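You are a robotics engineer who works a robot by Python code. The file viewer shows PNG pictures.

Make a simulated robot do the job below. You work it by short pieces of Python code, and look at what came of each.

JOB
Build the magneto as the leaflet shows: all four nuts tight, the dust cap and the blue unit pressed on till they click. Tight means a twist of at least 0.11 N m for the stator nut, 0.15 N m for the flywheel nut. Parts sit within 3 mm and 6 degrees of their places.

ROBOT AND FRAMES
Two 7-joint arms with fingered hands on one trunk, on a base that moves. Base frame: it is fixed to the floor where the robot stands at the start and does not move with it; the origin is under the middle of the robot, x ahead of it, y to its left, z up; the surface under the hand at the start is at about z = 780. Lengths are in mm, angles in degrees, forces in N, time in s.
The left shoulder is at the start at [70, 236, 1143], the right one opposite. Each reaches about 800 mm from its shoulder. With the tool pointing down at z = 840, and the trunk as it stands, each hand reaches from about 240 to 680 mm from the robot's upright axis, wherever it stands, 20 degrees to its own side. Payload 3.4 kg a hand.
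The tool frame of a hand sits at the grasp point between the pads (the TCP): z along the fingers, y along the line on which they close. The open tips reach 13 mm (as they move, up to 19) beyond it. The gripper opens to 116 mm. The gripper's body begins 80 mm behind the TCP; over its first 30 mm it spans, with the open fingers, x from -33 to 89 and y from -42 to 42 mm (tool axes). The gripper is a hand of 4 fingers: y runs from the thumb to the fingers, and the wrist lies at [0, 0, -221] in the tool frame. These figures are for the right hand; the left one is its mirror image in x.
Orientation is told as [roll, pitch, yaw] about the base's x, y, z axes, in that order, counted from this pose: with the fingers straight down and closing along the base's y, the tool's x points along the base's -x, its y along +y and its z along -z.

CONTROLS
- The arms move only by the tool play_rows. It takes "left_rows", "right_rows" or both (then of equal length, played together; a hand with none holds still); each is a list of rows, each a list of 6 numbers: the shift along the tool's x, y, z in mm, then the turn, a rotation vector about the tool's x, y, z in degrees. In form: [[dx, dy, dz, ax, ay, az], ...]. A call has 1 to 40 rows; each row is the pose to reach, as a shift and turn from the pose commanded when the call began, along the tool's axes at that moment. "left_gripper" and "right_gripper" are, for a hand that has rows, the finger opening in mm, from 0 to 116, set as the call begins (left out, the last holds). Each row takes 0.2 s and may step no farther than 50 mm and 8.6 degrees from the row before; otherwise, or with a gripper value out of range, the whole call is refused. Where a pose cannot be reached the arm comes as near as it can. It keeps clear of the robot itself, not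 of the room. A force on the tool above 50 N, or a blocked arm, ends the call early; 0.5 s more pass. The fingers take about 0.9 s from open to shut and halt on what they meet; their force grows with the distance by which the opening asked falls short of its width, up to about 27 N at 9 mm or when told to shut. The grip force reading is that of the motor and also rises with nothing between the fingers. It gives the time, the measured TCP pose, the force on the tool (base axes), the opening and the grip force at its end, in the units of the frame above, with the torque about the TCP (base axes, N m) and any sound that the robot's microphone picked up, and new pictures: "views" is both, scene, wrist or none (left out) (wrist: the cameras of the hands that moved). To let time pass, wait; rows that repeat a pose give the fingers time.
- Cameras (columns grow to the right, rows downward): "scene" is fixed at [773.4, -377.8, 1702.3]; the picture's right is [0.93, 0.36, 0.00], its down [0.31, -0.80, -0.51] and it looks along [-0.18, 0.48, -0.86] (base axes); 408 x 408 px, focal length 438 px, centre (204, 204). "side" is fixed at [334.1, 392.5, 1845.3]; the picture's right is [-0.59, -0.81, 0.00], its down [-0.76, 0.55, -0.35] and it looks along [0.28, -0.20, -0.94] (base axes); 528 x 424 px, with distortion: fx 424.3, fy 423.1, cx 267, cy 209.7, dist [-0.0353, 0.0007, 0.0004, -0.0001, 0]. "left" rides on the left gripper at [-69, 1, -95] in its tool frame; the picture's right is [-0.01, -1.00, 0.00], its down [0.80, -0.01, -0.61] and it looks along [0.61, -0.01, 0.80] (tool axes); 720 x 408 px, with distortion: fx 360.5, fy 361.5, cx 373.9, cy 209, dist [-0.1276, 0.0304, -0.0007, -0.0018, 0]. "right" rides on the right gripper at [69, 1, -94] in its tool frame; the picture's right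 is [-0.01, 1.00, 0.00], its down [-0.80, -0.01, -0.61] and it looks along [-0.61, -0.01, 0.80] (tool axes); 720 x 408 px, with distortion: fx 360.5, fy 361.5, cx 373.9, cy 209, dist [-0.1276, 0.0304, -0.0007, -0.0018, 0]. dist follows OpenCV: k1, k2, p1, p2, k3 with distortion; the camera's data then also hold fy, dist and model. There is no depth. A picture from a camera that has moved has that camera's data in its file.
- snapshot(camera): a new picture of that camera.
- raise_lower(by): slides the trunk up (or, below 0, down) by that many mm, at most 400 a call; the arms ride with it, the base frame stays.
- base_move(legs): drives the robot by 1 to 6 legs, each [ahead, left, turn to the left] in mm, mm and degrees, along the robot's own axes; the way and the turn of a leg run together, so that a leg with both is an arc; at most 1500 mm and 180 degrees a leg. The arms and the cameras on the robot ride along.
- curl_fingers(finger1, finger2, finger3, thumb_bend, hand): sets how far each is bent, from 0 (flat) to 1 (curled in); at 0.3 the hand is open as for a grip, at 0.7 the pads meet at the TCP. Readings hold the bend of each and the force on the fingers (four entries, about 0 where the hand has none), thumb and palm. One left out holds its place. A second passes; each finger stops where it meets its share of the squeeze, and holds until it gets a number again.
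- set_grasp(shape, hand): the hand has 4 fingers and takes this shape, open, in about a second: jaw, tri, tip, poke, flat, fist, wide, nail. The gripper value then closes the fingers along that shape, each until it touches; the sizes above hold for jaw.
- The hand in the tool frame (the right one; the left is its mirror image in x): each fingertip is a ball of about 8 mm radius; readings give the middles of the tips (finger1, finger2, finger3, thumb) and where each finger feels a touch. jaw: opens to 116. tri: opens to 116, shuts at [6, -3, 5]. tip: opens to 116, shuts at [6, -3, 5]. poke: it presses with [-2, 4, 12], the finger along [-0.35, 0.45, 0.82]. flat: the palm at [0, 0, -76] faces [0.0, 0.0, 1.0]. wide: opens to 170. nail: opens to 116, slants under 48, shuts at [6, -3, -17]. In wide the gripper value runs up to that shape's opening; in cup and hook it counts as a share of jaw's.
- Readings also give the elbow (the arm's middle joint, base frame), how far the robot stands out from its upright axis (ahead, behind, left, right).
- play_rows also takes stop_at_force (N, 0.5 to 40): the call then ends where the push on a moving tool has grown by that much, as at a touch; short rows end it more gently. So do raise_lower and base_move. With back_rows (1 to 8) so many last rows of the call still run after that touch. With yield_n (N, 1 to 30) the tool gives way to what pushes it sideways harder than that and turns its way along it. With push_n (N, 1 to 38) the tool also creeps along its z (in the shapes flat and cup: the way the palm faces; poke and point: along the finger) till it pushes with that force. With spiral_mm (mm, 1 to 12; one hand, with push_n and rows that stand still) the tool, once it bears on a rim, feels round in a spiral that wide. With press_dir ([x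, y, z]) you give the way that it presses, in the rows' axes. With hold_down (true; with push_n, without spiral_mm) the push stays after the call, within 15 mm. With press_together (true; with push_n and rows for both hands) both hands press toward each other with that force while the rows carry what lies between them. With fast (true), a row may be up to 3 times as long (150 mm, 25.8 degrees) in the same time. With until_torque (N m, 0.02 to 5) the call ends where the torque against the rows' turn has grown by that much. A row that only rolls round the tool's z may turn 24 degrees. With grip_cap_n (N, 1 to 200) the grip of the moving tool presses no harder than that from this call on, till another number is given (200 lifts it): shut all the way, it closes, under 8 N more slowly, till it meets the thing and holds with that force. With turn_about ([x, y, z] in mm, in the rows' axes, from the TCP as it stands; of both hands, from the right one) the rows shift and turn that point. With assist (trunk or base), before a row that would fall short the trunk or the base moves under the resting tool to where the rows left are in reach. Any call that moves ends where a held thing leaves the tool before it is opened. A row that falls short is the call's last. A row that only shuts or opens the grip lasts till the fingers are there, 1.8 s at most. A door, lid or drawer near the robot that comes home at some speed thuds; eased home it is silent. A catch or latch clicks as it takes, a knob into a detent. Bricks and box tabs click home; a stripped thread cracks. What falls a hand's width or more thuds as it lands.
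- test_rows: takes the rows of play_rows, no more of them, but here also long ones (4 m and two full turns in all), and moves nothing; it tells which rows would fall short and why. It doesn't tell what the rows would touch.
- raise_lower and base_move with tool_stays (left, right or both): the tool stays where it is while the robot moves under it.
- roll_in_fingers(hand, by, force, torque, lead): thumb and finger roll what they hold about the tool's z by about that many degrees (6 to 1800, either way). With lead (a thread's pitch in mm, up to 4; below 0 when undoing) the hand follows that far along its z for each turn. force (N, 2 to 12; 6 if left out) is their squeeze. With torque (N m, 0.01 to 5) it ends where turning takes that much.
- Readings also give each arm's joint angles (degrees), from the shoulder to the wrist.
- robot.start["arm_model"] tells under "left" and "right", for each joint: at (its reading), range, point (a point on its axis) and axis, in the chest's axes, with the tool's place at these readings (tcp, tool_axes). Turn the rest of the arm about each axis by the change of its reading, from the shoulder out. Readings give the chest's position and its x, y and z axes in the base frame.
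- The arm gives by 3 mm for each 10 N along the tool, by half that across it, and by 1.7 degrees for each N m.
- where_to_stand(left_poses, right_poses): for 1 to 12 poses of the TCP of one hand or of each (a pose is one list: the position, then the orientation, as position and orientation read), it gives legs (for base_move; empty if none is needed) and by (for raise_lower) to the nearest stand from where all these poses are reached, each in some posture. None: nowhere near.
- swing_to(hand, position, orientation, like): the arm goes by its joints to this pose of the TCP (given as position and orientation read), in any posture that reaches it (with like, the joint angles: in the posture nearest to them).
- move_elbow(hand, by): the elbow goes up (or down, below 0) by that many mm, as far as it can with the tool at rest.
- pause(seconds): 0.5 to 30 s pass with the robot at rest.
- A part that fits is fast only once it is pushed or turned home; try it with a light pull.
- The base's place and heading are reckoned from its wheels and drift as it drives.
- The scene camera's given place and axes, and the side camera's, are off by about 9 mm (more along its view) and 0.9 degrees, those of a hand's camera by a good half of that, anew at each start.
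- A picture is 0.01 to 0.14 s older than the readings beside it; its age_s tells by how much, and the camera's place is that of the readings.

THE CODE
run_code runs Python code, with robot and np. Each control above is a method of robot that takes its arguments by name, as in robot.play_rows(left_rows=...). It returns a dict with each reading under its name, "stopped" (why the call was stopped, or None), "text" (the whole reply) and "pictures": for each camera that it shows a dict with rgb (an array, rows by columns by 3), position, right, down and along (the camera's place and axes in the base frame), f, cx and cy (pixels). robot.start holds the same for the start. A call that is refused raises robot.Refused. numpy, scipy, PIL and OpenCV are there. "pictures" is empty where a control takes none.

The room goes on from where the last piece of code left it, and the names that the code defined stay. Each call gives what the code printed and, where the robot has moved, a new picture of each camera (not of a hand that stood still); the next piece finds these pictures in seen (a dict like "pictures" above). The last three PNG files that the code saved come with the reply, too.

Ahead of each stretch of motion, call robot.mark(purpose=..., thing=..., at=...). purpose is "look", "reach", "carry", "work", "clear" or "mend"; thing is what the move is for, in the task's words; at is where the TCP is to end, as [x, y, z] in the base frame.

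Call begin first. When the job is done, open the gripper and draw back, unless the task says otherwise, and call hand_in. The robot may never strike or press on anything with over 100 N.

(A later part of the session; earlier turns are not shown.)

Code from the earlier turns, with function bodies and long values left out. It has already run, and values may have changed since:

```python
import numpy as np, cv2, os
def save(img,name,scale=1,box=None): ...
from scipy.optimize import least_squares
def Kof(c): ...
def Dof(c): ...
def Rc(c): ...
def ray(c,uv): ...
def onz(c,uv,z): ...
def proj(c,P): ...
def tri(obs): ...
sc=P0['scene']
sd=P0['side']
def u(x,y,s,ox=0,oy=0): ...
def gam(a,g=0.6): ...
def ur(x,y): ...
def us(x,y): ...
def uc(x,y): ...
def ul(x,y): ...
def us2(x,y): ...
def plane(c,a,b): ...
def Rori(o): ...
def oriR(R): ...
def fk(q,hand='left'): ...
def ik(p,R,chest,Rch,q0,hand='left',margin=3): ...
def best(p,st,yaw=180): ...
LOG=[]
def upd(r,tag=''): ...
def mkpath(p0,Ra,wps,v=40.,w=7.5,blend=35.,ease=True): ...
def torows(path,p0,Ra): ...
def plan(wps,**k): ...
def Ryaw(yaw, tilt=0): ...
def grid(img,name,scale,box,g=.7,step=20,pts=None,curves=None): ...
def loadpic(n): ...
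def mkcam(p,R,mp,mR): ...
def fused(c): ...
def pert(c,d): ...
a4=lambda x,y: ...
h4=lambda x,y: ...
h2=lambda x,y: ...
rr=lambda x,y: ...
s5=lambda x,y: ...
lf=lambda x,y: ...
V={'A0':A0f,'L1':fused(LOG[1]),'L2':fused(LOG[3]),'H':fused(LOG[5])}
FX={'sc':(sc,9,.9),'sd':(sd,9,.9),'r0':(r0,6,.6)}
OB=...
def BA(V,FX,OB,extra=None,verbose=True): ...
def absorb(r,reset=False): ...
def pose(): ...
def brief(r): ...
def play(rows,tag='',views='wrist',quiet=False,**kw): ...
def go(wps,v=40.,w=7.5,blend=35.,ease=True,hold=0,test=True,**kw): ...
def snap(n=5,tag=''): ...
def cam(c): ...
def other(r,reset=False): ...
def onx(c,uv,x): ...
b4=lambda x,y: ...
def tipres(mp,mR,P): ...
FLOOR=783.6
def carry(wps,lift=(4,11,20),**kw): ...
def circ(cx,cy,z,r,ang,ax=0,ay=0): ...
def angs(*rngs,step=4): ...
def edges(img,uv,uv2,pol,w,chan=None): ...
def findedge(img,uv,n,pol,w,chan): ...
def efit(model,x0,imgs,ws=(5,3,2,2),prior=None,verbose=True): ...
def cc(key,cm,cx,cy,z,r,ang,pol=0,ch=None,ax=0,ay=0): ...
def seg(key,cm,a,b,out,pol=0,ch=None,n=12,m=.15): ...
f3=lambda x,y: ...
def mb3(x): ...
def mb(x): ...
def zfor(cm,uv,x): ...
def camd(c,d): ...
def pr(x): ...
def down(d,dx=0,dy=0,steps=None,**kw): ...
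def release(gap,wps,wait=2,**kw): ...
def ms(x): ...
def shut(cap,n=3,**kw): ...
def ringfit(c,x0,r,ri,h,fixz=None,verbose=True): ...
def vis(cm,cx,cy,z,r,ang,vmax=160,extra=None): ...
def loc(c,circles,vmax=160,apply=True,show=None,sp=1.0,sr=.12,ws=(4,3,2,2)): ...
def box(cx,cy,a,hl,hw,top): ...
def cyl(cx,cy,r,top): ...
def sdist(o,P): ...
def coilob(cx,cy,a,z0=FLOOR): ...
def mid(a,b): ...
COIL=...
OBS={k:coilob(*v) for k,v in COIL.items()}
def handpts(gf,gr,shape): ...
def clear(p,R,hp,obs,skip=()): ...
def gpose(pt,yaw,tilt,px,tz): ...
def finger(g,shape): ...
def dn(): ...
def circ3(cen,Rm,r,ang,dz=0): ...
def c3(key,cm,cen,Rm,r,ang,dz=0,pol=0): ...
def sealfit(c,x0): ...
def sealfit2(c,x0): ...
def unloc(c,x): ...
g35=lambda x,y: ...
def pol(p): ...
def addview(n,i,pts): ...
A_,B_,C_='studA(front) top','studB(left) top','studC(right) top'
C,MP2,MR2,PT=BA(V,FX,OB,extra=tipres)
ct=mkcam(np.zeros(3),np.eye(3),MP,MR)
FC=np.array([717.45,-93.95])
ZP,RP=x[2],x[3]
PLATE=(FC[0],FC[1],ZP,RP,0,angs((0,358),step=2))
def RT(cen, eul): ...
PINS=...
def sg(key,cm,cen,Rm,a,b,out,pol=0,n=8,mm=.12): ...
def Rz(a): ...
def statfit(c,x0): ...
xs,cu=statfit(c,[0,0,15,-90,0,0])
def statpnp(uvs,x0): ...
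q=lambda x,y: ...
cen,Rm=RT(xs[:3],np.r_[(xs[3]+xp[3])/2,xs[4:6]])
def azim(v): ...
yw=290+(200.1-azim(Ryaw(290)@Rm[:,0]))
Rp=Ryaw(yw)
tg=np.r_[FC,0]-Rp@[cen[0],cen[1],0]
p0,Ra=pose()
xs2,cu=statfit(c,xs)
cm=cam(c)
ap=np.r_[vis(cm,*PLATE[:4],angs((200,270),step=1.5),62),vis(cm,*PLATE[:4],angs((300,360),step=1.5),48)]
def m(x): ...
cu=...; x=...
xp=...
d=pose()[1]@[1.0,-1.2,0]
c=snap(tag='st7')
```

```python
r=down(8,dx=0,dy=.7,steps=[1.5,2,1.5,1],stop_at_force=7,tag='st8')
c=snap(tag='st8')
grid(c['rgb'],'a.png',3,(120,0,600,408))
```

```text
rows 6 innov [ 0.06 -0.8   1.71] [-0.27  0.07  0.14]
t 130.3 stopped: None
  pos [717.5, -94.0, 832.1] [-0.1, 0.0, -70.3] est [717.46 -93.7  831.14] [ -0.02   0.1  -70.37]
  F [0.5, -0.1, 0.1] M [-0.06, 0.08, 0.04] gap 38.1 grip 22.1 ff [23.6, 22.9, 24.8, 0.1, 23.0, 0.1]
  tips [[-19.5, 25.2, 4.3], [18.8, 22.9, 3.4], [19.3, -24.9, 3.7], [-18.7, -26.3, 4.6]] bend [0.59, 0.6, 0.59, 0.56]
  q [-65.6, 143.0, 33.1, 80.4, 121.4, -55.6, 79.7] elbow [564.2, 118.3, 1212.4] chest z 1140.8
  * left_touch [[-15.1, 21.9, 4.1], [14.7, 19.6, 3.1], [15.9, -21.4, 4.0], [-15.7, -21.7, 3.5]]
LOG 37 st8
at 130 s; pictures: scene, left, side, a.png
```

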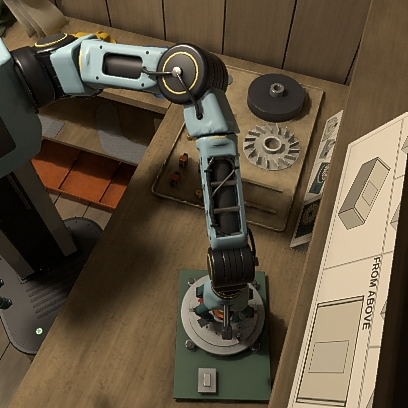

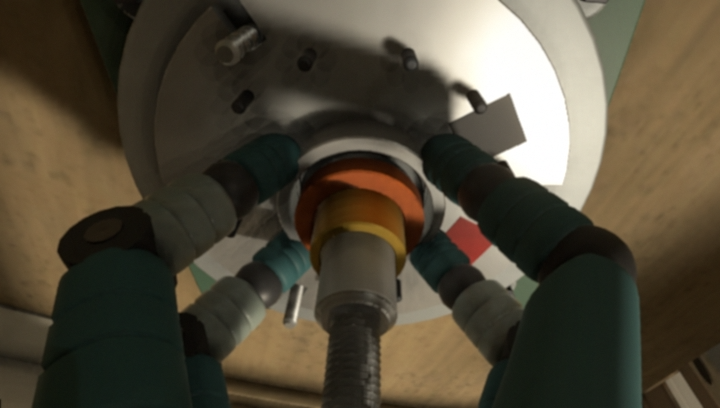

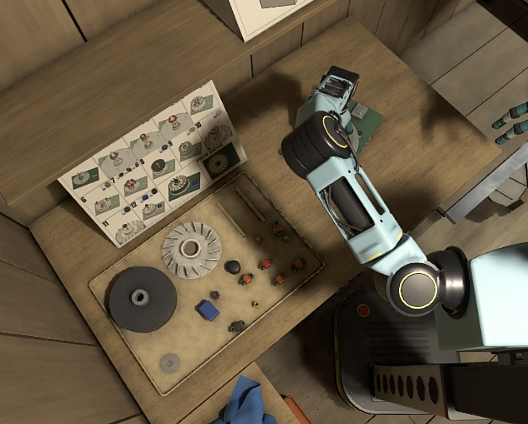

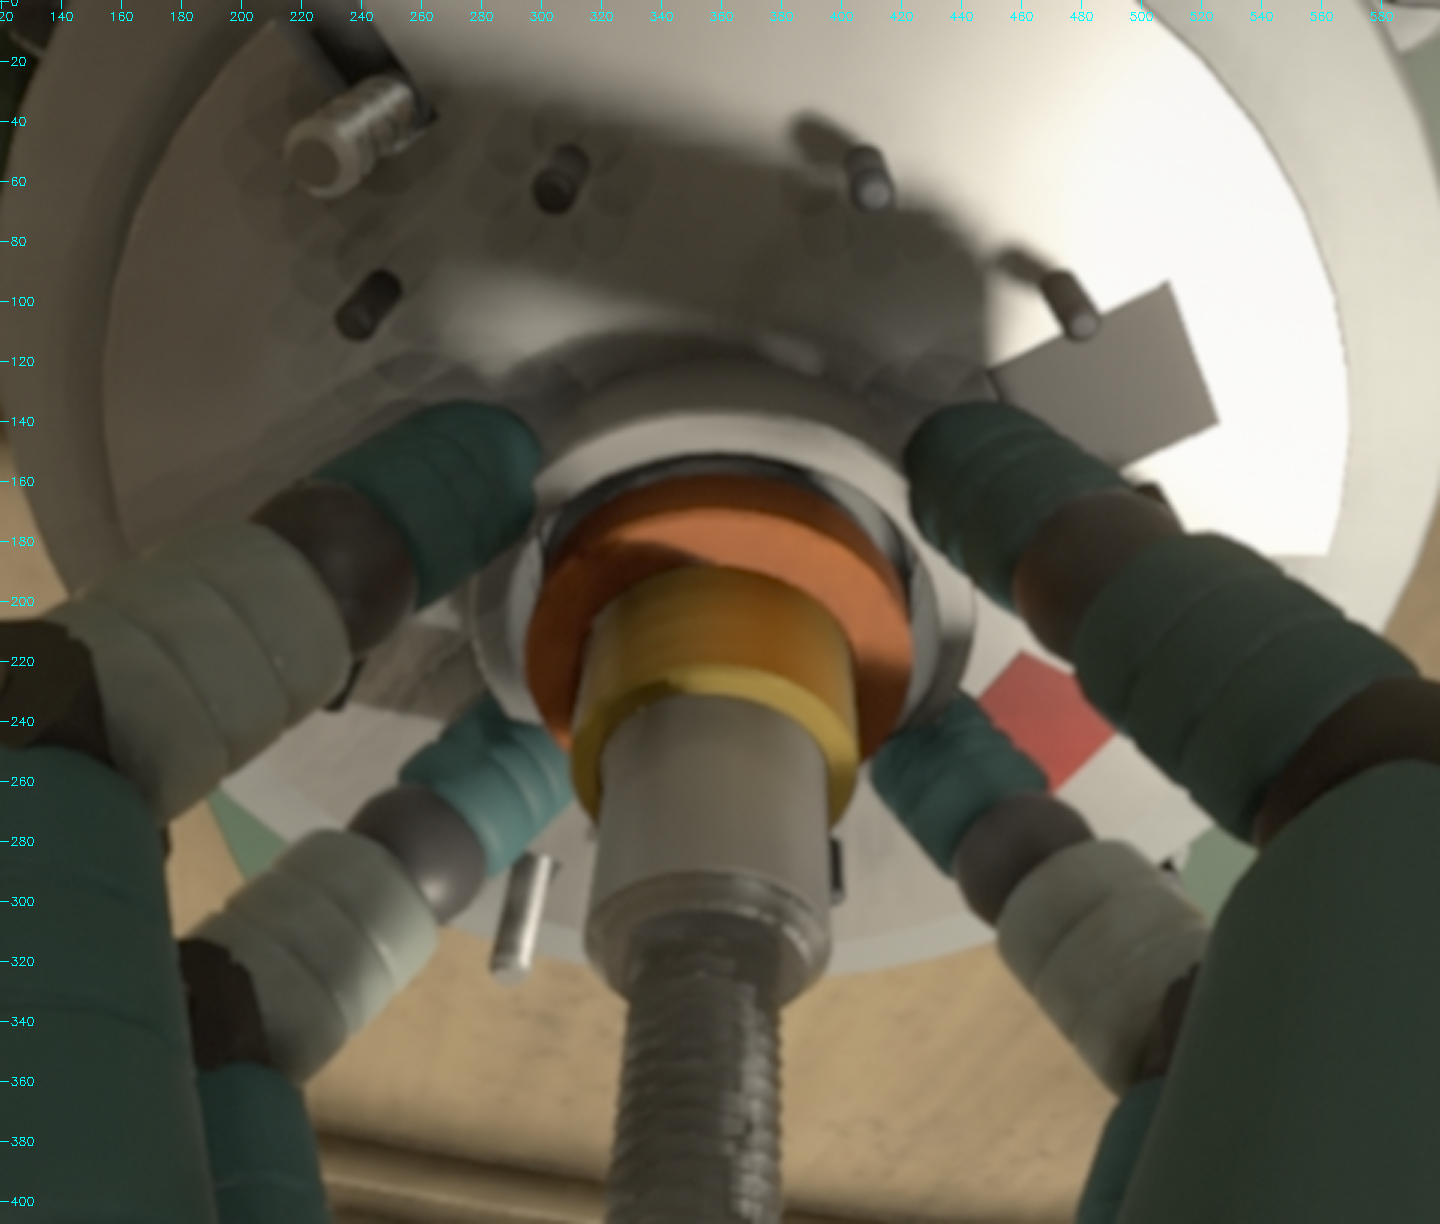

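```python
robot.mark(purpose='clear',thing='stator plate',at=[717.5,-94,925])
r=release(54,[(pose()[0]+[0,0,94],pose()[1])],v=30,tag='st9',grip_cap_n=200)
c=snap(tag='st9')
grid(c['rgb'],'a.png',4,(200,0,540,240))
n1,o1=plane(C['sc'],uc(808,1220),uc(1110,5))
for nm,(a,b) in {'top edge':((22,497),(835,3)),'bottom edge':((25,514),(868,3))}.items():
    n2,o2=plane(C['sd'],us2(*a),us2(*b)); 
    print(nm,[np.linalg.solve(np.array([n1,n2,[0,1,0]]),np.array([n1@o1,n2@o2,y])) for y in (-150,200,600)])
save(gam(sd['rgb']),'b.png',5,(150,0,380,110)); save(gam(sc['rgb']),'c.png',4,(230,100,408,408))
```

```text
rows 8 innov [-2.41  2.39  0.75] [ 0.07 -0.1  -0.02]
t 134.0 stopped: None
  pos [715.3, -91.2, 925.7] [0.2, 0.1, -70.4] est [716.65 -92.9  925.39] [  0.02   0.11 -70.38]
  F [-0.6, 0.7, 0.1] M [-0.01, 0.0, 0.0] gap 54.7 grip 0.1 ff [0.0, 0.0, 0.0, 0.0, 0.1, 0.0]
  tips [[-18.8, 35.3, 4.2], [19.2, 34.9, 3.9], [18.4, -35.8, 4.9], [-17.6, -35.7, 4.6]] bend [0.51, 0.51, 0.51, 0.51]
  q [-53.3, 140.5, 34.3, 83.8, 123.3, -66.6, 79.6] elbow [549.5, 142.6, 1256.8] chest z 1140.8
LOG 38 st9
top edge [array([ 822.97, -150.  , 1183.17]), array([ 807.42,  200.  , 1199.69]), array([ 789.65,  600.  , 1218.57])]
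bottom edge [array([ 825.42, -150.  , 1156.5 ]), array([ 809.58,  200.  , 1176.18]), array([ 791.48,  600.  , 1198.68])]
at 134 s; pictures: scene, left, side, a.png, b.png, c.png
```

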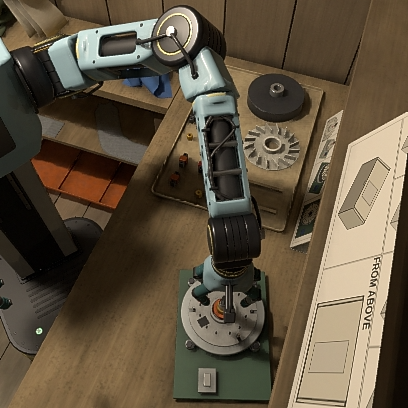

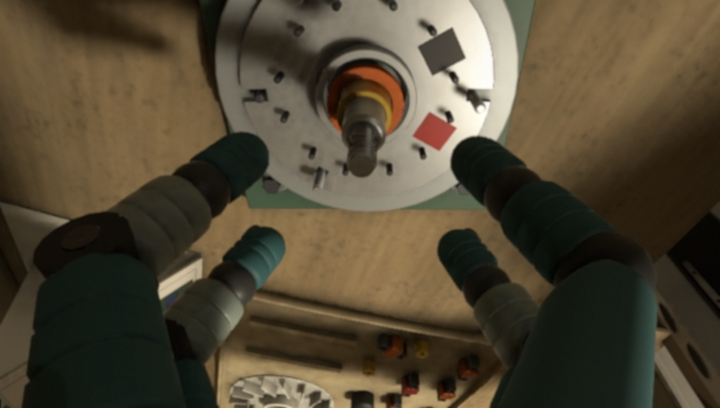

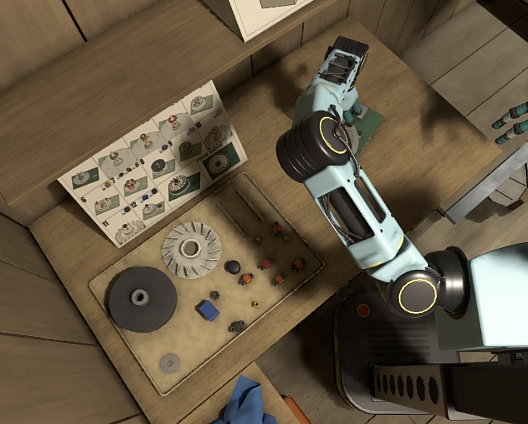

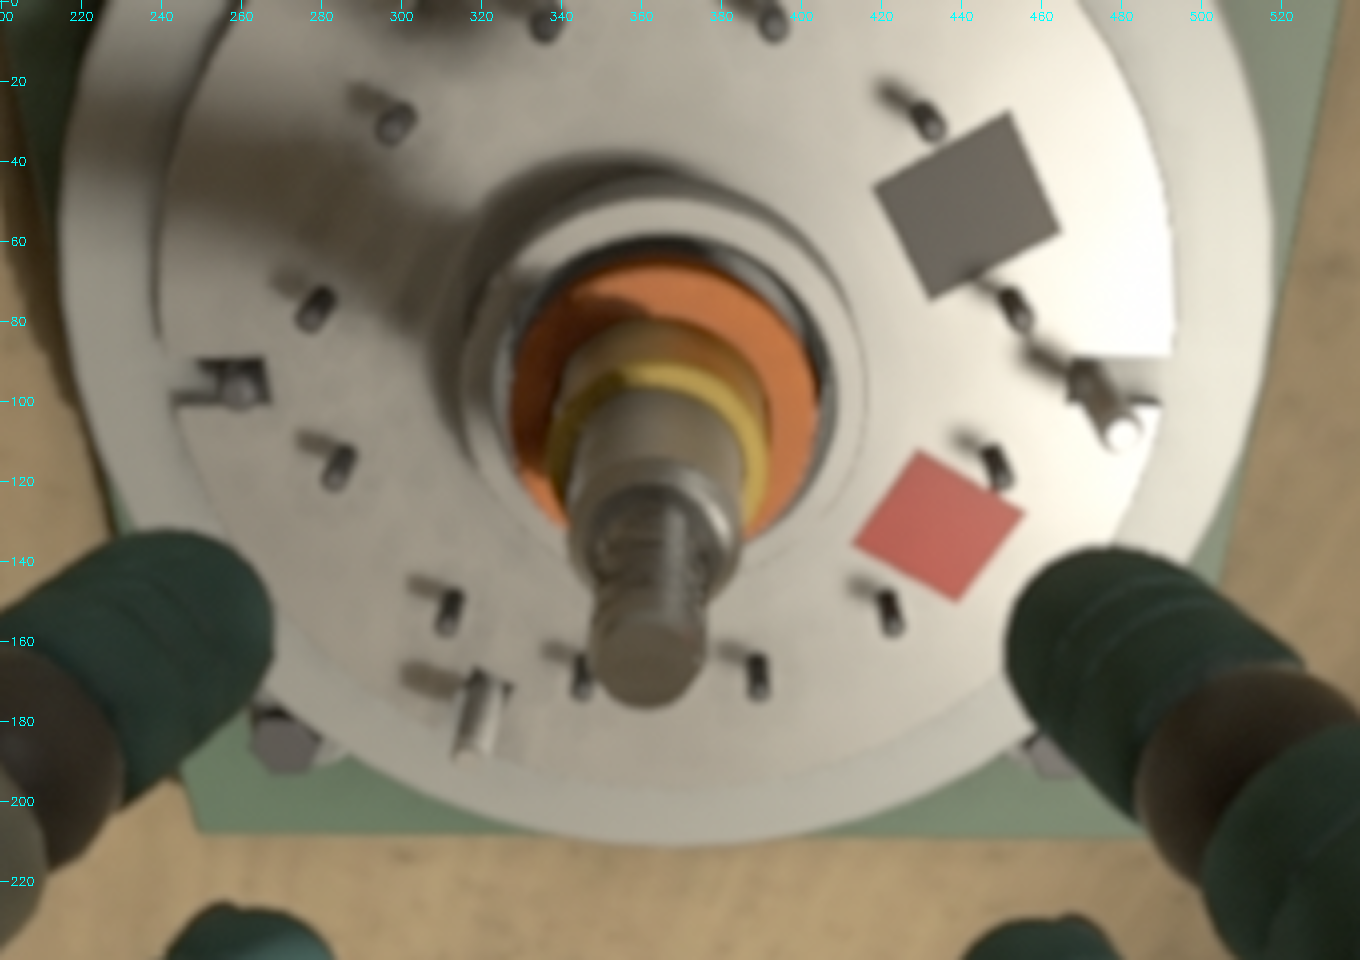

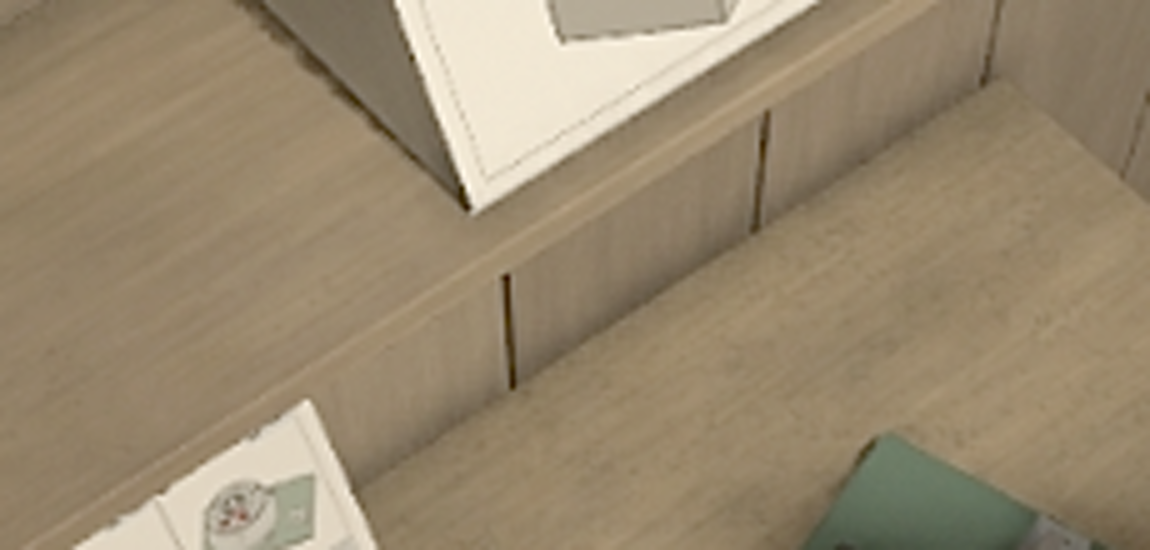

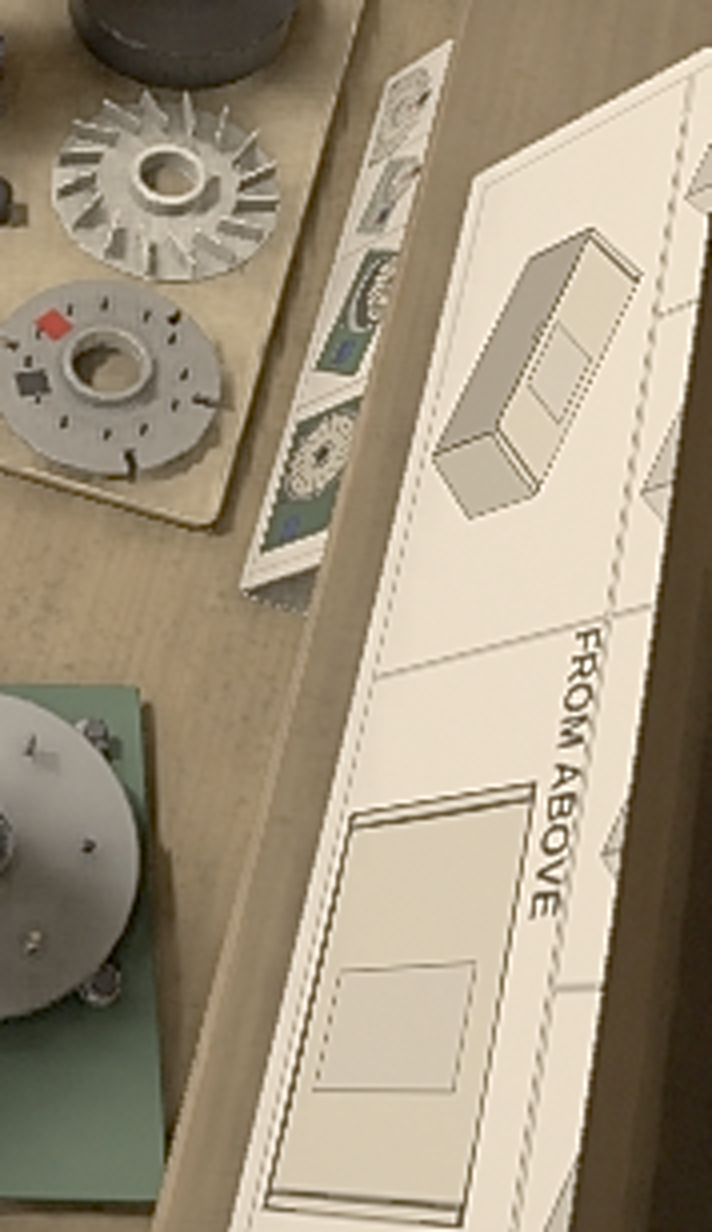

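```python
q=lambda x,y:u(x,y,4,200,0)
addview('L38',38,{A_:q(1123,433),'pin':q(240,392),'shaft top':q(647,660),'boltB':q(285,745),B_:q(472,746)})
C,MP2,MR2,PT=BA(V,FX,OB,extra=tipres,verbose=False); print(MP2,[PT[k] for k in (A_,B_,C_,'shaft top')])
cm=C['L38']
uvs=np.array([q(1020,321),q(932,129),q(774,27),q(545,30),q(391,132),q(310,319),q(335,479),q(447,626),q(581,690),q(759,690),q(893,625),q(1003,477)])
mk=np.array([q(1008,110),q(1062,232),q(930,301),q(873,187),q(1026,512),q(957,603),q(852,543),q(919,449)])
MK=np.array([Rz(a)@[r_,s,0] for a in (30,-30) for r_,s in ([(56.4,8.7),(56.4,-8.7),(37.6,-8.7),(37.6,8.7)])])
def f(x):
    P=np.r_[PINS,MK]@Rz(x[3]).T+x[:3]; return (proj(cm,P)-np.r_[uvs,mk]).ravel()
r_=least_squares(f,[*FC,817,200.1]); print(r_.x,r_.fun.round(1)); STAT=r_.x.copy()
def hexpts(cx,cy,z,af,a0): return [np.array([cx+af/np.sqrt(3)*np.cos(np.radians(a0+30+60*k)),cy+af/np.sqrt(3)*np.sin(np.radians(a0+30+60*k)),z]) for k in range(7)]
def hexsegs(key,cm,cx,cy,z,af,a0,ks):
    H=hexpts(cx,cy,z,af,a0); return [seg(key,cm,H[(k-1)%6],H[k%6],[np.cos(np.radians(a0+60*k)),np.sin(np.radians(a0+60*k)),0],0,n=6,m=.2) for k in ks]
c22=LOG[22]; cm=cam(c22)
for p in [(739,71),(795,74),(817,125),(788,169),(735,166),(711,119)]: print(onz(cm,h2(*p),799))
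grid(LOG[34]['rgb'],'a.png',8,(530,140,620,220)); grid(LOG[32]['rgb'],'b.png',8,(500,0,680,150)); grid(LOG[21]['rgb'],'c.png',8,(0,10,80,90))
```

```text
[-71.47  -4.24 -88.08] [array([ 661.34, -114.34,  837.11]), array([727.64, -35.11, 834.85]), array([ 762.92, -131.87,  836.92]), array([717.32, -93.99, 894.91])]
[716.91 -92.49 814.65 200.43] [-0.  -0.7 -0.2 -0.1 -0.2  0.2 -0.3 -0.3 -0.1 -0.3 -0.1  0.3 -0.2  0.   0.  -0.2  0.3 -0.1  0.1 -0.1 -0.2  0.  -0.5  0.3 -0.3  0.8 -0.7  0.   0.9 -0.5  1.1
 -0.4 -0.6  0.2 -0.2 -0.5  0.9  0.6  0.5  0.8]
[467.68 322.4  799.  ]
[460.99 326.75 799.  ]
[461.78 334.46 799.  ]
[468.48 337.74 799.  ]
[474.88 333.54 799.  ]
[474.51 326.13 799.  ]
at 134 s; pictures: a.png, b.png, c.png
```

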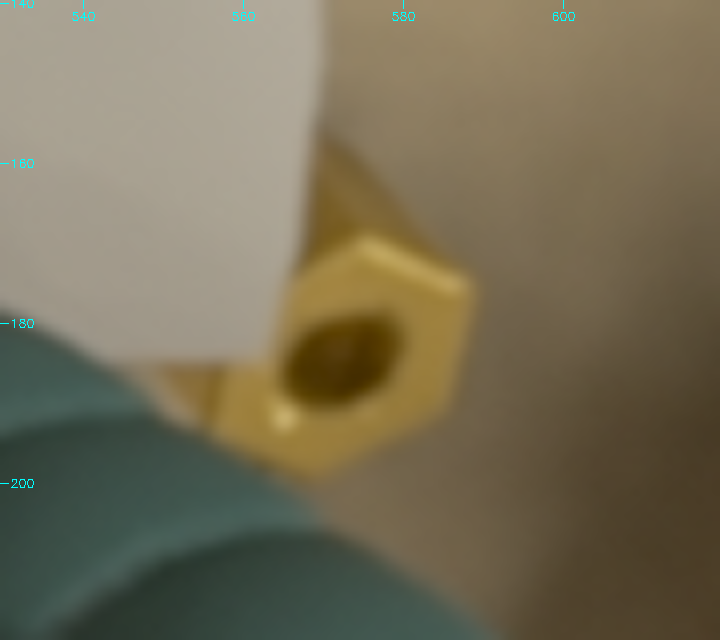

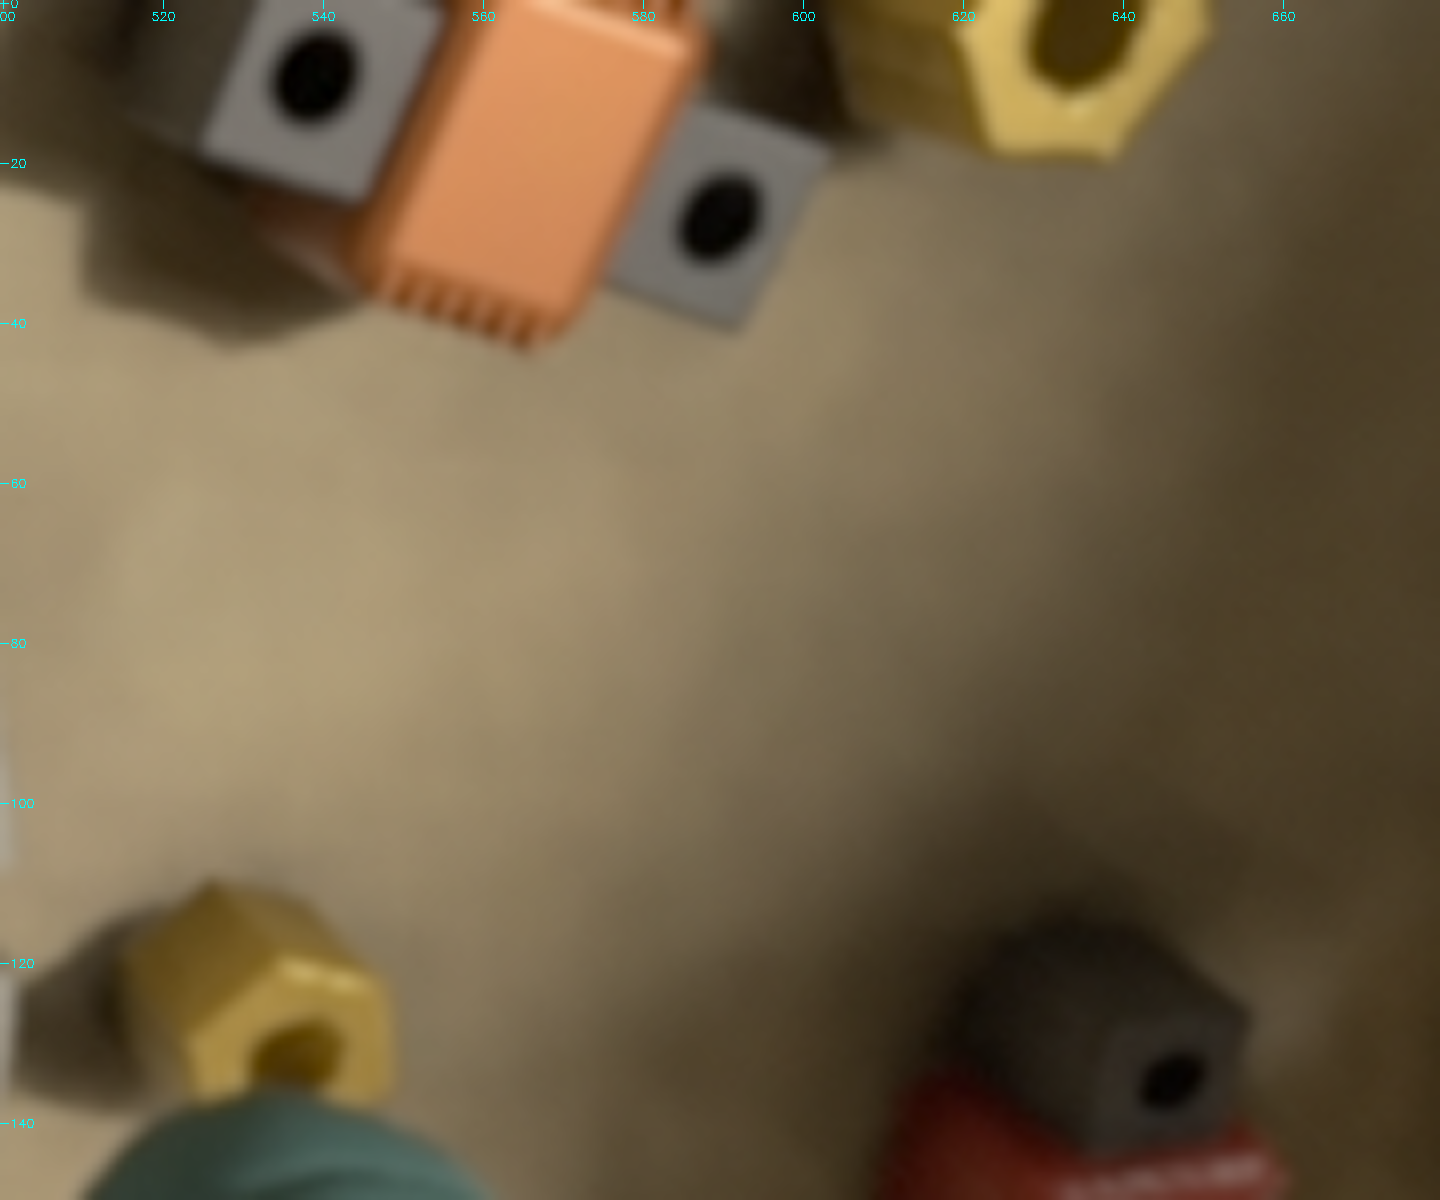

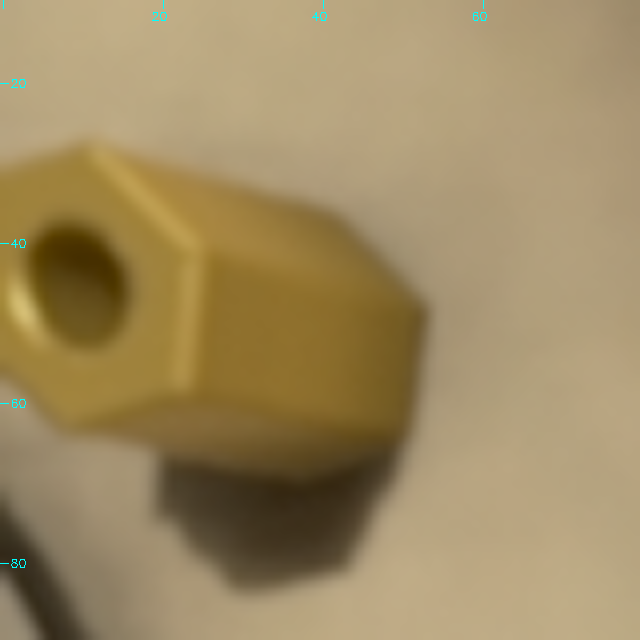

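```python
MP,MR=MP2,MR2; ct=mkcam(np.zeros(3),np.eye(3),MP,MR); FC=np.array([717.3,-93.85]); PLATE=(FC[0],FC[1],ZP,RP,0,angs((0,358),step=2))
cm=C['L38']
def f(x):
    P=x[4]*np.r_[PINS,MK]@Rz(x[3]).T+x[:3]; return np.r_[(proj(cm,P)-np.r_[uvs,mk]).ravel(),(x[:2]-FC)/.3*.5]
r_=least_squares(f,[*FC,817,200.1,1]); print(r_.x); STAT=r_.x.copy()
def hexang(cm,uvs,z=798):
    P=np.array([onz(cm,p,z) for p in uvs]); D=np.diff(P,axis=0); a=np.degrees(np.arctan2(D[:,1],D[:,0]))+90
    return np.degrees(np.angle(np.exp(6j*np.radians(a)).sum()))/6%60
NA={'nut1':hexang(cam(LOG[22]),[h2(*p) for p in [(739,71),(795,74),(817,125),(788,169),(735,166),(711,119),(739,71)]]),
'nut2':hexang(cam(LOG[21]),[u(*p,8,0,10) for p in [(95,140),(200,245),(188,398),(72,435)]]),
'nut2b':hexang(cam(LOG[34]),[u(*p,8,530,140) for p in [(366,236),(480,285),(449,410),(312,482)]]),
'nut3':hexang(cam(LOG[32]),[u(*p,8,500,0) for p in [(952,25),(990,157),(1115,160),(1213,35)]])}
print(NA)
def finger(g,shape,_f=_f):
    if shape=='nail': return _f(g,shape)
    y=g/2+8; z=4.5; j3=np.array([y+6.3,z-16.5]); B=np.array([30.,-88]); j2=np.array([np.interp(g,[0,48,116],[36,52,72]),np.interp(g,[0,48,116],[-40,-43,-50])])
    T_=np.array([y,z]); out=[]
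    for A_,B_,ra,rb,k in [(T_,j3,8,8.8,4),(j3,j2,9,11.5,6),(j2,B,13,13,6)]:
        for t in np.linspace(0,1,k): out.append([*(A_*(1-t)+B_*t),ra*(1-t)+rb*t])
    return np.array(out)
for n,p,xx in [('j3L',(588,362),-19),('j3R',(826,366),-19),('midL',(490,415),-19),('midR',(895,420),-19),('j2L',(330,455),-19),('j2R',(1030,480),-19)]: print(n,onx(ct,h2(*p),xx))
def handpts(gf,gr,shape):
    o=[]
    for x,gs in ((-19,gf),(19,gr)):
        for g in gs:
            f=finger(g,shape)
            for s in (1,-1): o.append(np.c_[np.full(len(f),x),s*f[:,0],f[:,1],f[:,2]])
    o.append([[-78,-4,-98,20]]); o.append([[a,b,-86,10] for a in (-23,0,23) for b in (-30,0,30)])
    return np.concatenate(o)
OBS.pop('stator'); OBS['battens']=[box(690,221.5+s,3,62,5,790) for s in (-22,22)]
COIL['c4']=mid('c4a','c4b'); OBS['c4']=coilob(*COIL['c4'])
OBS['plate']=[cyl(*FC,86.5,812.5),cyl(*FC,71,817.3),cyl(*FC,27,829.3),cyl(*FC,20,833.6),cyl(*FC,13.3,848),cyl(*FC,10.2,870),cyl(*FC,5.5,895.5)]
PW=STAT[4]*PINS@Rz(STAT[3]).T+STAT[:3]; OBS['pins']=[cyl(p[0],p[1],2,p[2]+1) for p in PW]
STUD={'A':PT[A_][:2],'B':PT[B_][:2],'C':PT[C_][:2]}
for k,s in STUD.items():
    print(k,[(yaw,clear(*gpose([s[0],s[1],828.5],yaw,0,-19,4.5),handpts([20],[20,0],'tip'),OBS)[0]) for yaw in range(0,360,15)])
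for k in ('nut1','nut2','nut3'):
    print(k,[(round(yaw),clear(*gpose([PT[k][0],PT[k][1],FLOOR+11],yaw,0,-19,4.5),handpts([22],[22,0],'tip'),OBS,skip=(k,))) for yaw in NA[k]+90+np.arange(0,360,60)])
```

```text
[717.29 -93.85 818.54 200.43   0.98]
{'nut1': np.float64(56.605323804533576), 'nut2': np.float64(10.99574948262442), 'nut2b': np.float64(10.828360198872437), 'nut3': np.float64(25.85828188312033)}
j3L [-19.    17.09  -8.44]
j3R [-19.   -14.44  -8.64]
midL [-19.    26.91 -20.21]
midR [-19.   -21.87 -20.08]
j2L [-19.    43.69 -28.14]
j2R [-19.   -35.41 -30.53]
A [(0, -0.9), (15, 3.2), (30, 1.9), (45, -2.5), (60, -6.9), (75, -7.4), (90, -3.5), (105, -4.5), (120, -7.1), (135, -5.2), (150, -15.4), (165, -10.1), (180, -9.9), (195, -8.8), (210, -8.8), (225, -10.5), (240, -12.6), (255, -11.4), (270, -3.9), (285, -4.5), (300, -3.2), (315, -5.2), (330, -7.4), (345, -5.3)]
B [(0, -7.1), (15, -5.4), (30, -15.5), (45, -10.1), (60, -9.8), (75, -8.8), (90, -8.8), (105, -10.4), (120, -12.6), (135, -11.3), (150, -4.0), (165, -4.5), (180, -3.1), (195, -5.4), (210, -7.4), (225, -5.1), (240, -0.7), (255, 3.2), (270, 1.9), (285, -2.5), (300, -7.0), (315, -7.4), (330, -3.5), (345, -4.5)]
C [(0, -12.6), (15, -11.5), (30, -4.0), (45, -4.7), (60, -3.4), (75, -5.1), (90, -7.4), (105, -5.4), (120, -1.1), (135, 3.2), (150, 1.8), (165, -2.6), (180, -6.9), (195, -7.4), (210, -3.5), (225, -4.7), (240, -7.2), (255, -5.1), (270, -15.5), (285, -10.4), (300, -10.1), (315, -8.8), (330, -8.8), (345, -10.7)]
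nut1 [(147, (5.0, 'c3')), (207, (3.6, 'c3')), (267, (-1.4, 'rim')), (327, (-8.1, 'rim')), (387, (-8.4, 'rim')), (447, (-5.8, 'rim'))]
nut2 [(101, (-2.9, 'c4')), (161, (-3.4, 'battens')), (221, (-3.4, 'battens')), (281, (3.1, 'battens')), (341, (8.0, 'red')), (401, (-4.0, 'c4'))]
nut3 [(116, (-10.9, 'c4')), (176, (-12.8, 'c4')), (236, (-2.6, 'c4')), (296, (-10.9, 'c4')), (356, (0.4, 'rim')), (416, (-6.9, 'rim'))]
at 134 s; pictures: none, as the robot has not moved
```

```python
cm=C['L38']
for p in [(250,320),(355,343),(247,351),(340,370)]: print(onz(cm,p,789.6))
cm=cam(LOG[35])
for p in [(345,1112),(705,1172),(340,1200)]: print(onz(cm,u(*p,3,120,0),789.6))
sdn=dict(C['sd'],rgb=seen['side']['rgb']); grid(sdn['rgb'],'a.png',8,(200,165,335,290))
grid(LOG[20]['rgb'],'b.png',3,(100,110,620,408),pts=proj(ct,[[-19,s*y,z] for s in (1,-1) for y,z in [(5.7,3.8),(15.7,-8.7),(36,-36),(40,-45)]]+[[-32,36,-36],[-32,40,-45]]))
```

```text
[750.64 189.79 789.6 ]
[631.79 189.37 789.6 ]
[746.08 256.61 789.6 ]
[629.66 256.26 789.6 ]
[752.59 180.39 789.6 ]
[636.08 173.63 789.6 ]
[748.39 249.08 789.6 ]
at 134 s; pictures: a.png, b.png
```

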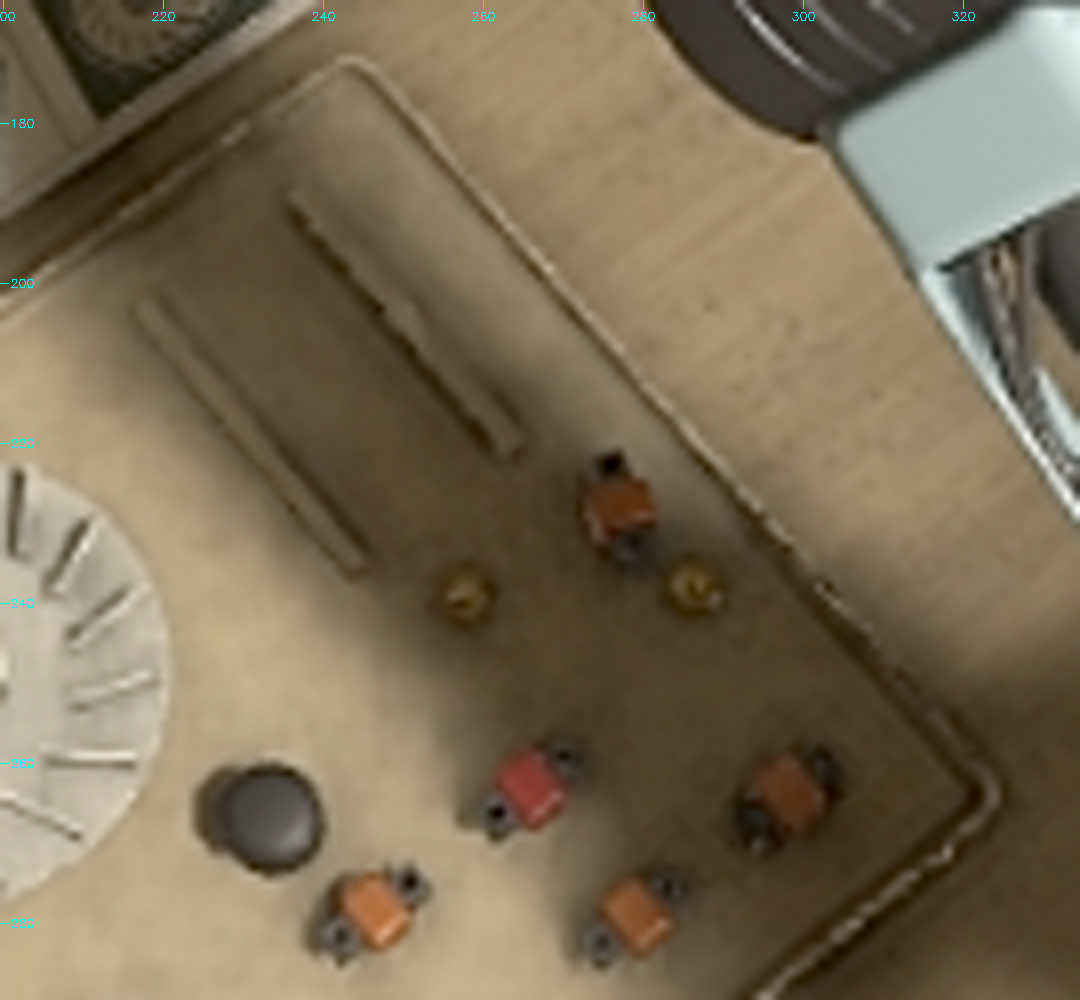

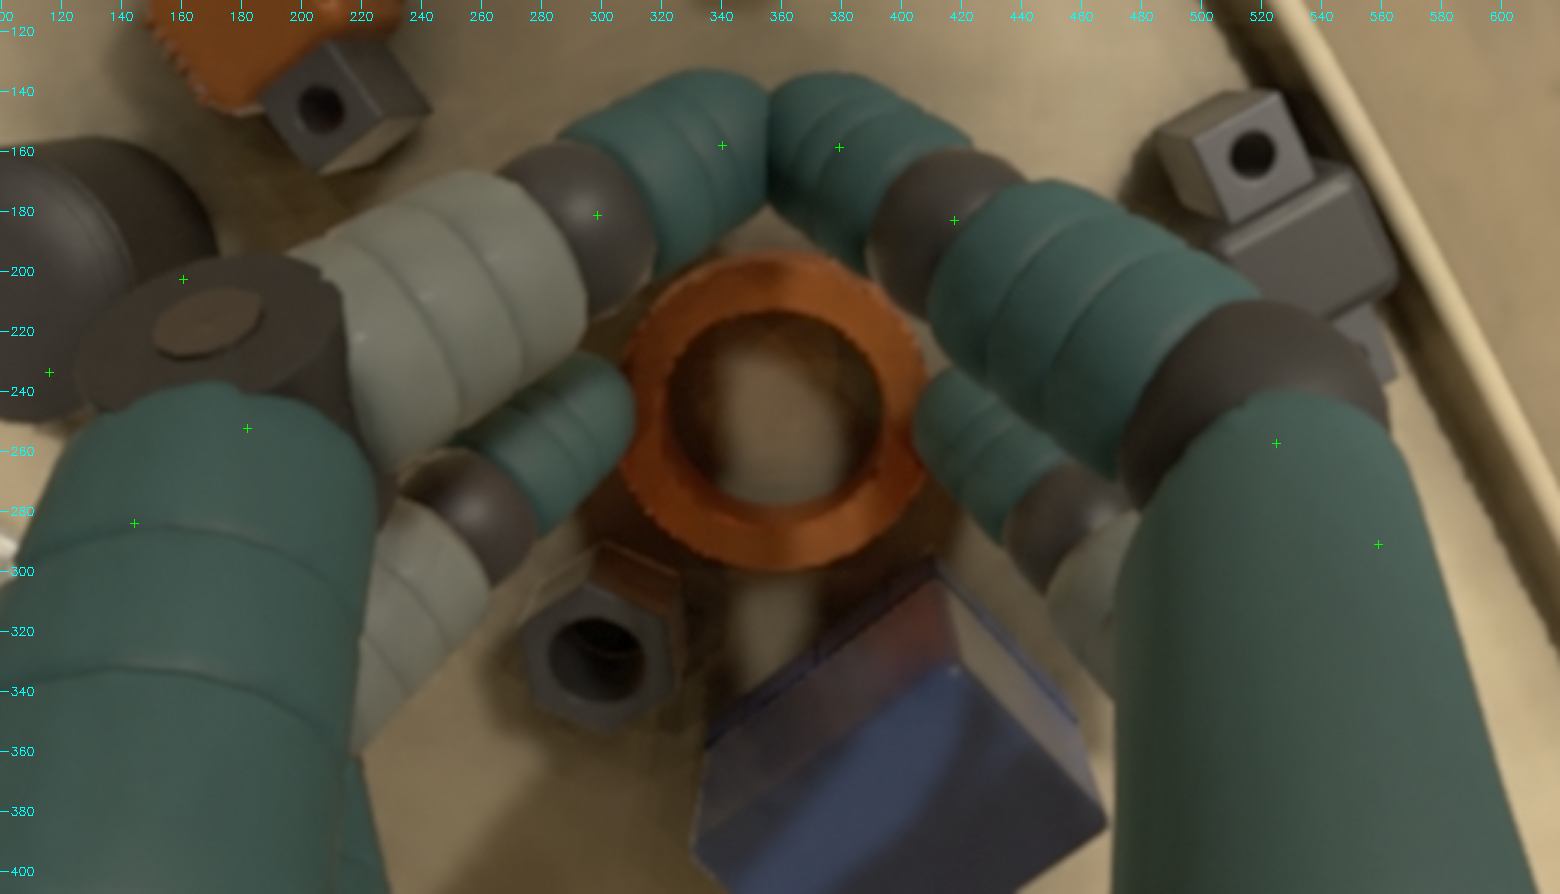

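```python
def finger(g,shape,_f=_f):
    if shape=='nail': return _f(g,shape)
    y=g/2+8; z=4.5; j3=np.array([y+np.interp(g,[0,48,116],[10,6.3,1]),z-np.interp(g,[0,48,116],[12.5,16.5,18])]); B=np.array([30.,-88]); j2=np.array([np.interp(g,[0,48,116],[36,51,70]),np.interp(g,[0,48,116],[-35,-42,-50])])
    T_=np.array([y,z]); out=[]
    for A_,B_,ra,rb,k in [(T_,j3,8,8.6,4),(j3,j2,8.6,11.5,6),(j2,B,13,13,6)]:
        for t in np.linspace(0,1,k): out.append([*(A_*(1-t)+B_*t),ra*(1-t)+rb*t])
    return np.array(out)
OBS['battens']=[]
for a,b in [((292,195),(515,455)),((142,300),(358,568))]:
    a=onz(C['sd'],u(*a,8,200,165),789.6); b=onz(C['sd'],u(*b,8,200,165),789.6); d=b-a; print(a,b)
    OBS['battens'].append(box(*((a+b)[:2]/2),azim(d),np.linalg.norm(d)/2,5.5,789.8))
OBS['rim']=[box(436,378,93.3,252,2.5,794),box(590,634.5,3.3,170,2.5,794),box(617,141.5,3.3,170,2.5,794)]
cm=cam(LOG[32]); print('rim',[onz(cm,p,793.5) for p in [(200,8),(260,-5)]], onz(C['A0'],a4(1100,460),793.5))
OBS['plate'][1]=cyl(*FC,70.3,818.5); OBS['plate'][2]=cyl(*FC,26.7,830.4)
for k in ('nut1','nut2','nut3'):
    out=[]
    for y0 in NA[k]+90+np.arange(0,360,60):
        out.append(max([(clear(*gpose([PT[k][0],PT[k][1],FLOOR+11.5],y0+d,0,-19,4.5),handpts([20],[20,0],'tip'),OBS,skip=(k,)),round(y0),d) for d in (-8,0,8)]))
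    print(k,out)
s=STUD['B']; print([(yaw,clear(*gpose([s[0],s[1],830],yaw,0,-19,4.5),handpts([17],[17,0],'tip'),OBS)) for yaw in range(200,325,10)])
```

```text
[750.23 193.44 789.6 ] [630.19 187.58 789.6 ]
[748.78 255.75 789.6 ] [629.18 251.59 789.6 ]
rim [array([760.59, 145.47, 793.5 ]), array([730.33, 145.55, 793.5 ])] [564.13 138.09 793.5 ]
nut1 [((6.0, 'c3'), 147, 8), ((5.1, 'c3'), 207, 8), ((-0.3, 'rim'), 267, 0), ((-6.1, 'rim'), 327, -8), ((-6.6, 'rim'), 387, -8), ((-0.4, 'rim'), 447, 8)]
nut2 [((-1.1, 'c4'), 101, -8), ((2.0, 'battens'), 161, 0), ((-2.5, 'battens'), 221, -8), ((11.1, 'battens'), 281, -8), ((10.0, 'red'), 341, 8), ((-1.4, 'c4'), 401, -8)]
nut3 [((-9.3, 'c4'), 116, 8), ((-10.6, 'c4'), 176, 8), ((0.6, 'c4'), 236, 8), ((-9.3, 'c4'), 296, 8), ((1.6, 'rim'), 356, -8), ((-5.6, 'rim'), 416, 0)]
[(200, (-5.7, 'pins')), (210, (-5.9, 'pins')), (220, (-5.6, 'pins')), (230, (-3.5, 'pins')), (240, (-0.9, 'pins')), (250, (1.8, 'pins')), (260, (3.5, 'plate')), (270, (1.7, 'pins')), (280, (-1.0, 'pins')), (290, (-3.7, 'pins')), (300, (-5.7, 'pins')), (310, (-5.9, 'pins')), (320, (-5.4, 'pins'))]
at 134 s; pictures: none, as the robot has not moved
```

```python
def nutfit(c,x0,top=798.0,fixz=True,ks=None):
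    """top hexagon and hole of a standing nut: x = cx,cy,ztop,a0"""
    cm=cam(c)
    def m(x):
        cx,cy,z,a0=x; az=azim(cm['position']-np.array([cx,cy,0]))
        far=[k for k in range(6) if np.cos(np.radians(a0+60*k-az))<-.1]; near=[k for k in range(6) if np.cos(np.radians(a0+60*k-az))>.3]
        far=m.far=getattr(m,'far',far); near=m.near=getattr(m,'near',near)
        return hexsegs(0,cm,cx,cy,z,NAF,a0,far)+hexsegs(0,cm,cx,cy,z-NH,NAF,a0,near)+[cc(0,cm,cx,cy,z,NRI,angs((0,345),step=15),1)]
    return efit(m,x0,{0:c['rgb']},ws=(4,3,2,2),prior=lambda x:np.array([(x[2]-top)/1.5]))
NAF,NH,NRI=13.0,14.2,3.2
pg,Rg=gpose([PT['nut2'][0],PT['nut2'][1],FLOOR+11.5],281,0,-19,4.5)
robot.mark(purpose='reach',thing='stator nut',at=list(np.round(pg,1)))
other(robot.set_grasp(shape='tip',hand='left'))
p0,Ra=pose()
r=go([((690,0,925),Ryaw(287)),(pg+[0,0,75],Rg),(pg+[0,0,22],Rg)],blend=45,left_gripper=23,tag='n2a')
c=snap(tag='n2a')
x,cu=nutfit(c,[PT['nut2'][0],PT['nut2'][1],798,11])
print(c['Re'].T@(x[:3]-c['pe']))
grid(c['rgb'],'a.png',6,(270,50,450,200),curves=cu)
```

```text
t 134.9 stopped: None
  pos [715.4, -91.1, 925.8] [0.2, 0.1, -70.4] est [716.65 -92.9  925.39] [  0.02   0.11 -70.38]
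  F [0.4, 0.3, -0.2] M [0.02, -0.01, -0.01] gap 114.6 grip 0.2 ff [0.0, 0.0, 0.0, 0.0, 0.1, 0.0]
  tips [[-19.7, 65.8, 4.7], [18.4, 66.6, 5.7], [18.2, -63.9, 5.8], [-18.4, -65.0, 4.6]] bend [0.3, 0.3, 0.31, 0.31]
  q [-53.3, 140.5, 34.3, 83.8, 123.3, -66.6, 79.6] elbow [549.5, 142.6, 1256.8] chest z 1140.8
rows 13 innov [ 1.09  0.11 -0.09] [ 0.02 -0.01 -0.  ]
t 138.4 stopped: None
  pos [596.2, 249.2, 821.0] [0.1, 0.0, -79.0] est [596.46 249.69 821.56] [  0.01   0.01 -79.  ]
  F [-0.4, 0.0, 0.4] M [0.01, 0.01, -0.02] gap 21.5 grip 0.0 ff [0.0, 0.0, 0.0, 0.0, 0.0, 0.1]
  tips [[-19.2, 19.3, 5.8], [19.5, 20.6, 4.6], [19.7, -20.3, 5.3], [-18.3, -18.8, 4.7]] bend [0.62, 0.62, 0.62, 0.63]
  q [23.8, 123.9, -68.4, 121.2, 102.6, -42.1, 46.4] elbow [409.8, 346.9, 1262.6] chest z 1141.1
LOG 39 n2a
fit [599.26 228.73 804.78  10.9 ] | rms [(6, 0.2), (6, 0.12), (6, 0.05), (4, 0.14), (22, 0.27)]
[-21.11  -1.26  16.78]
at 138 s; pictures: scene, left, side, a.png
```

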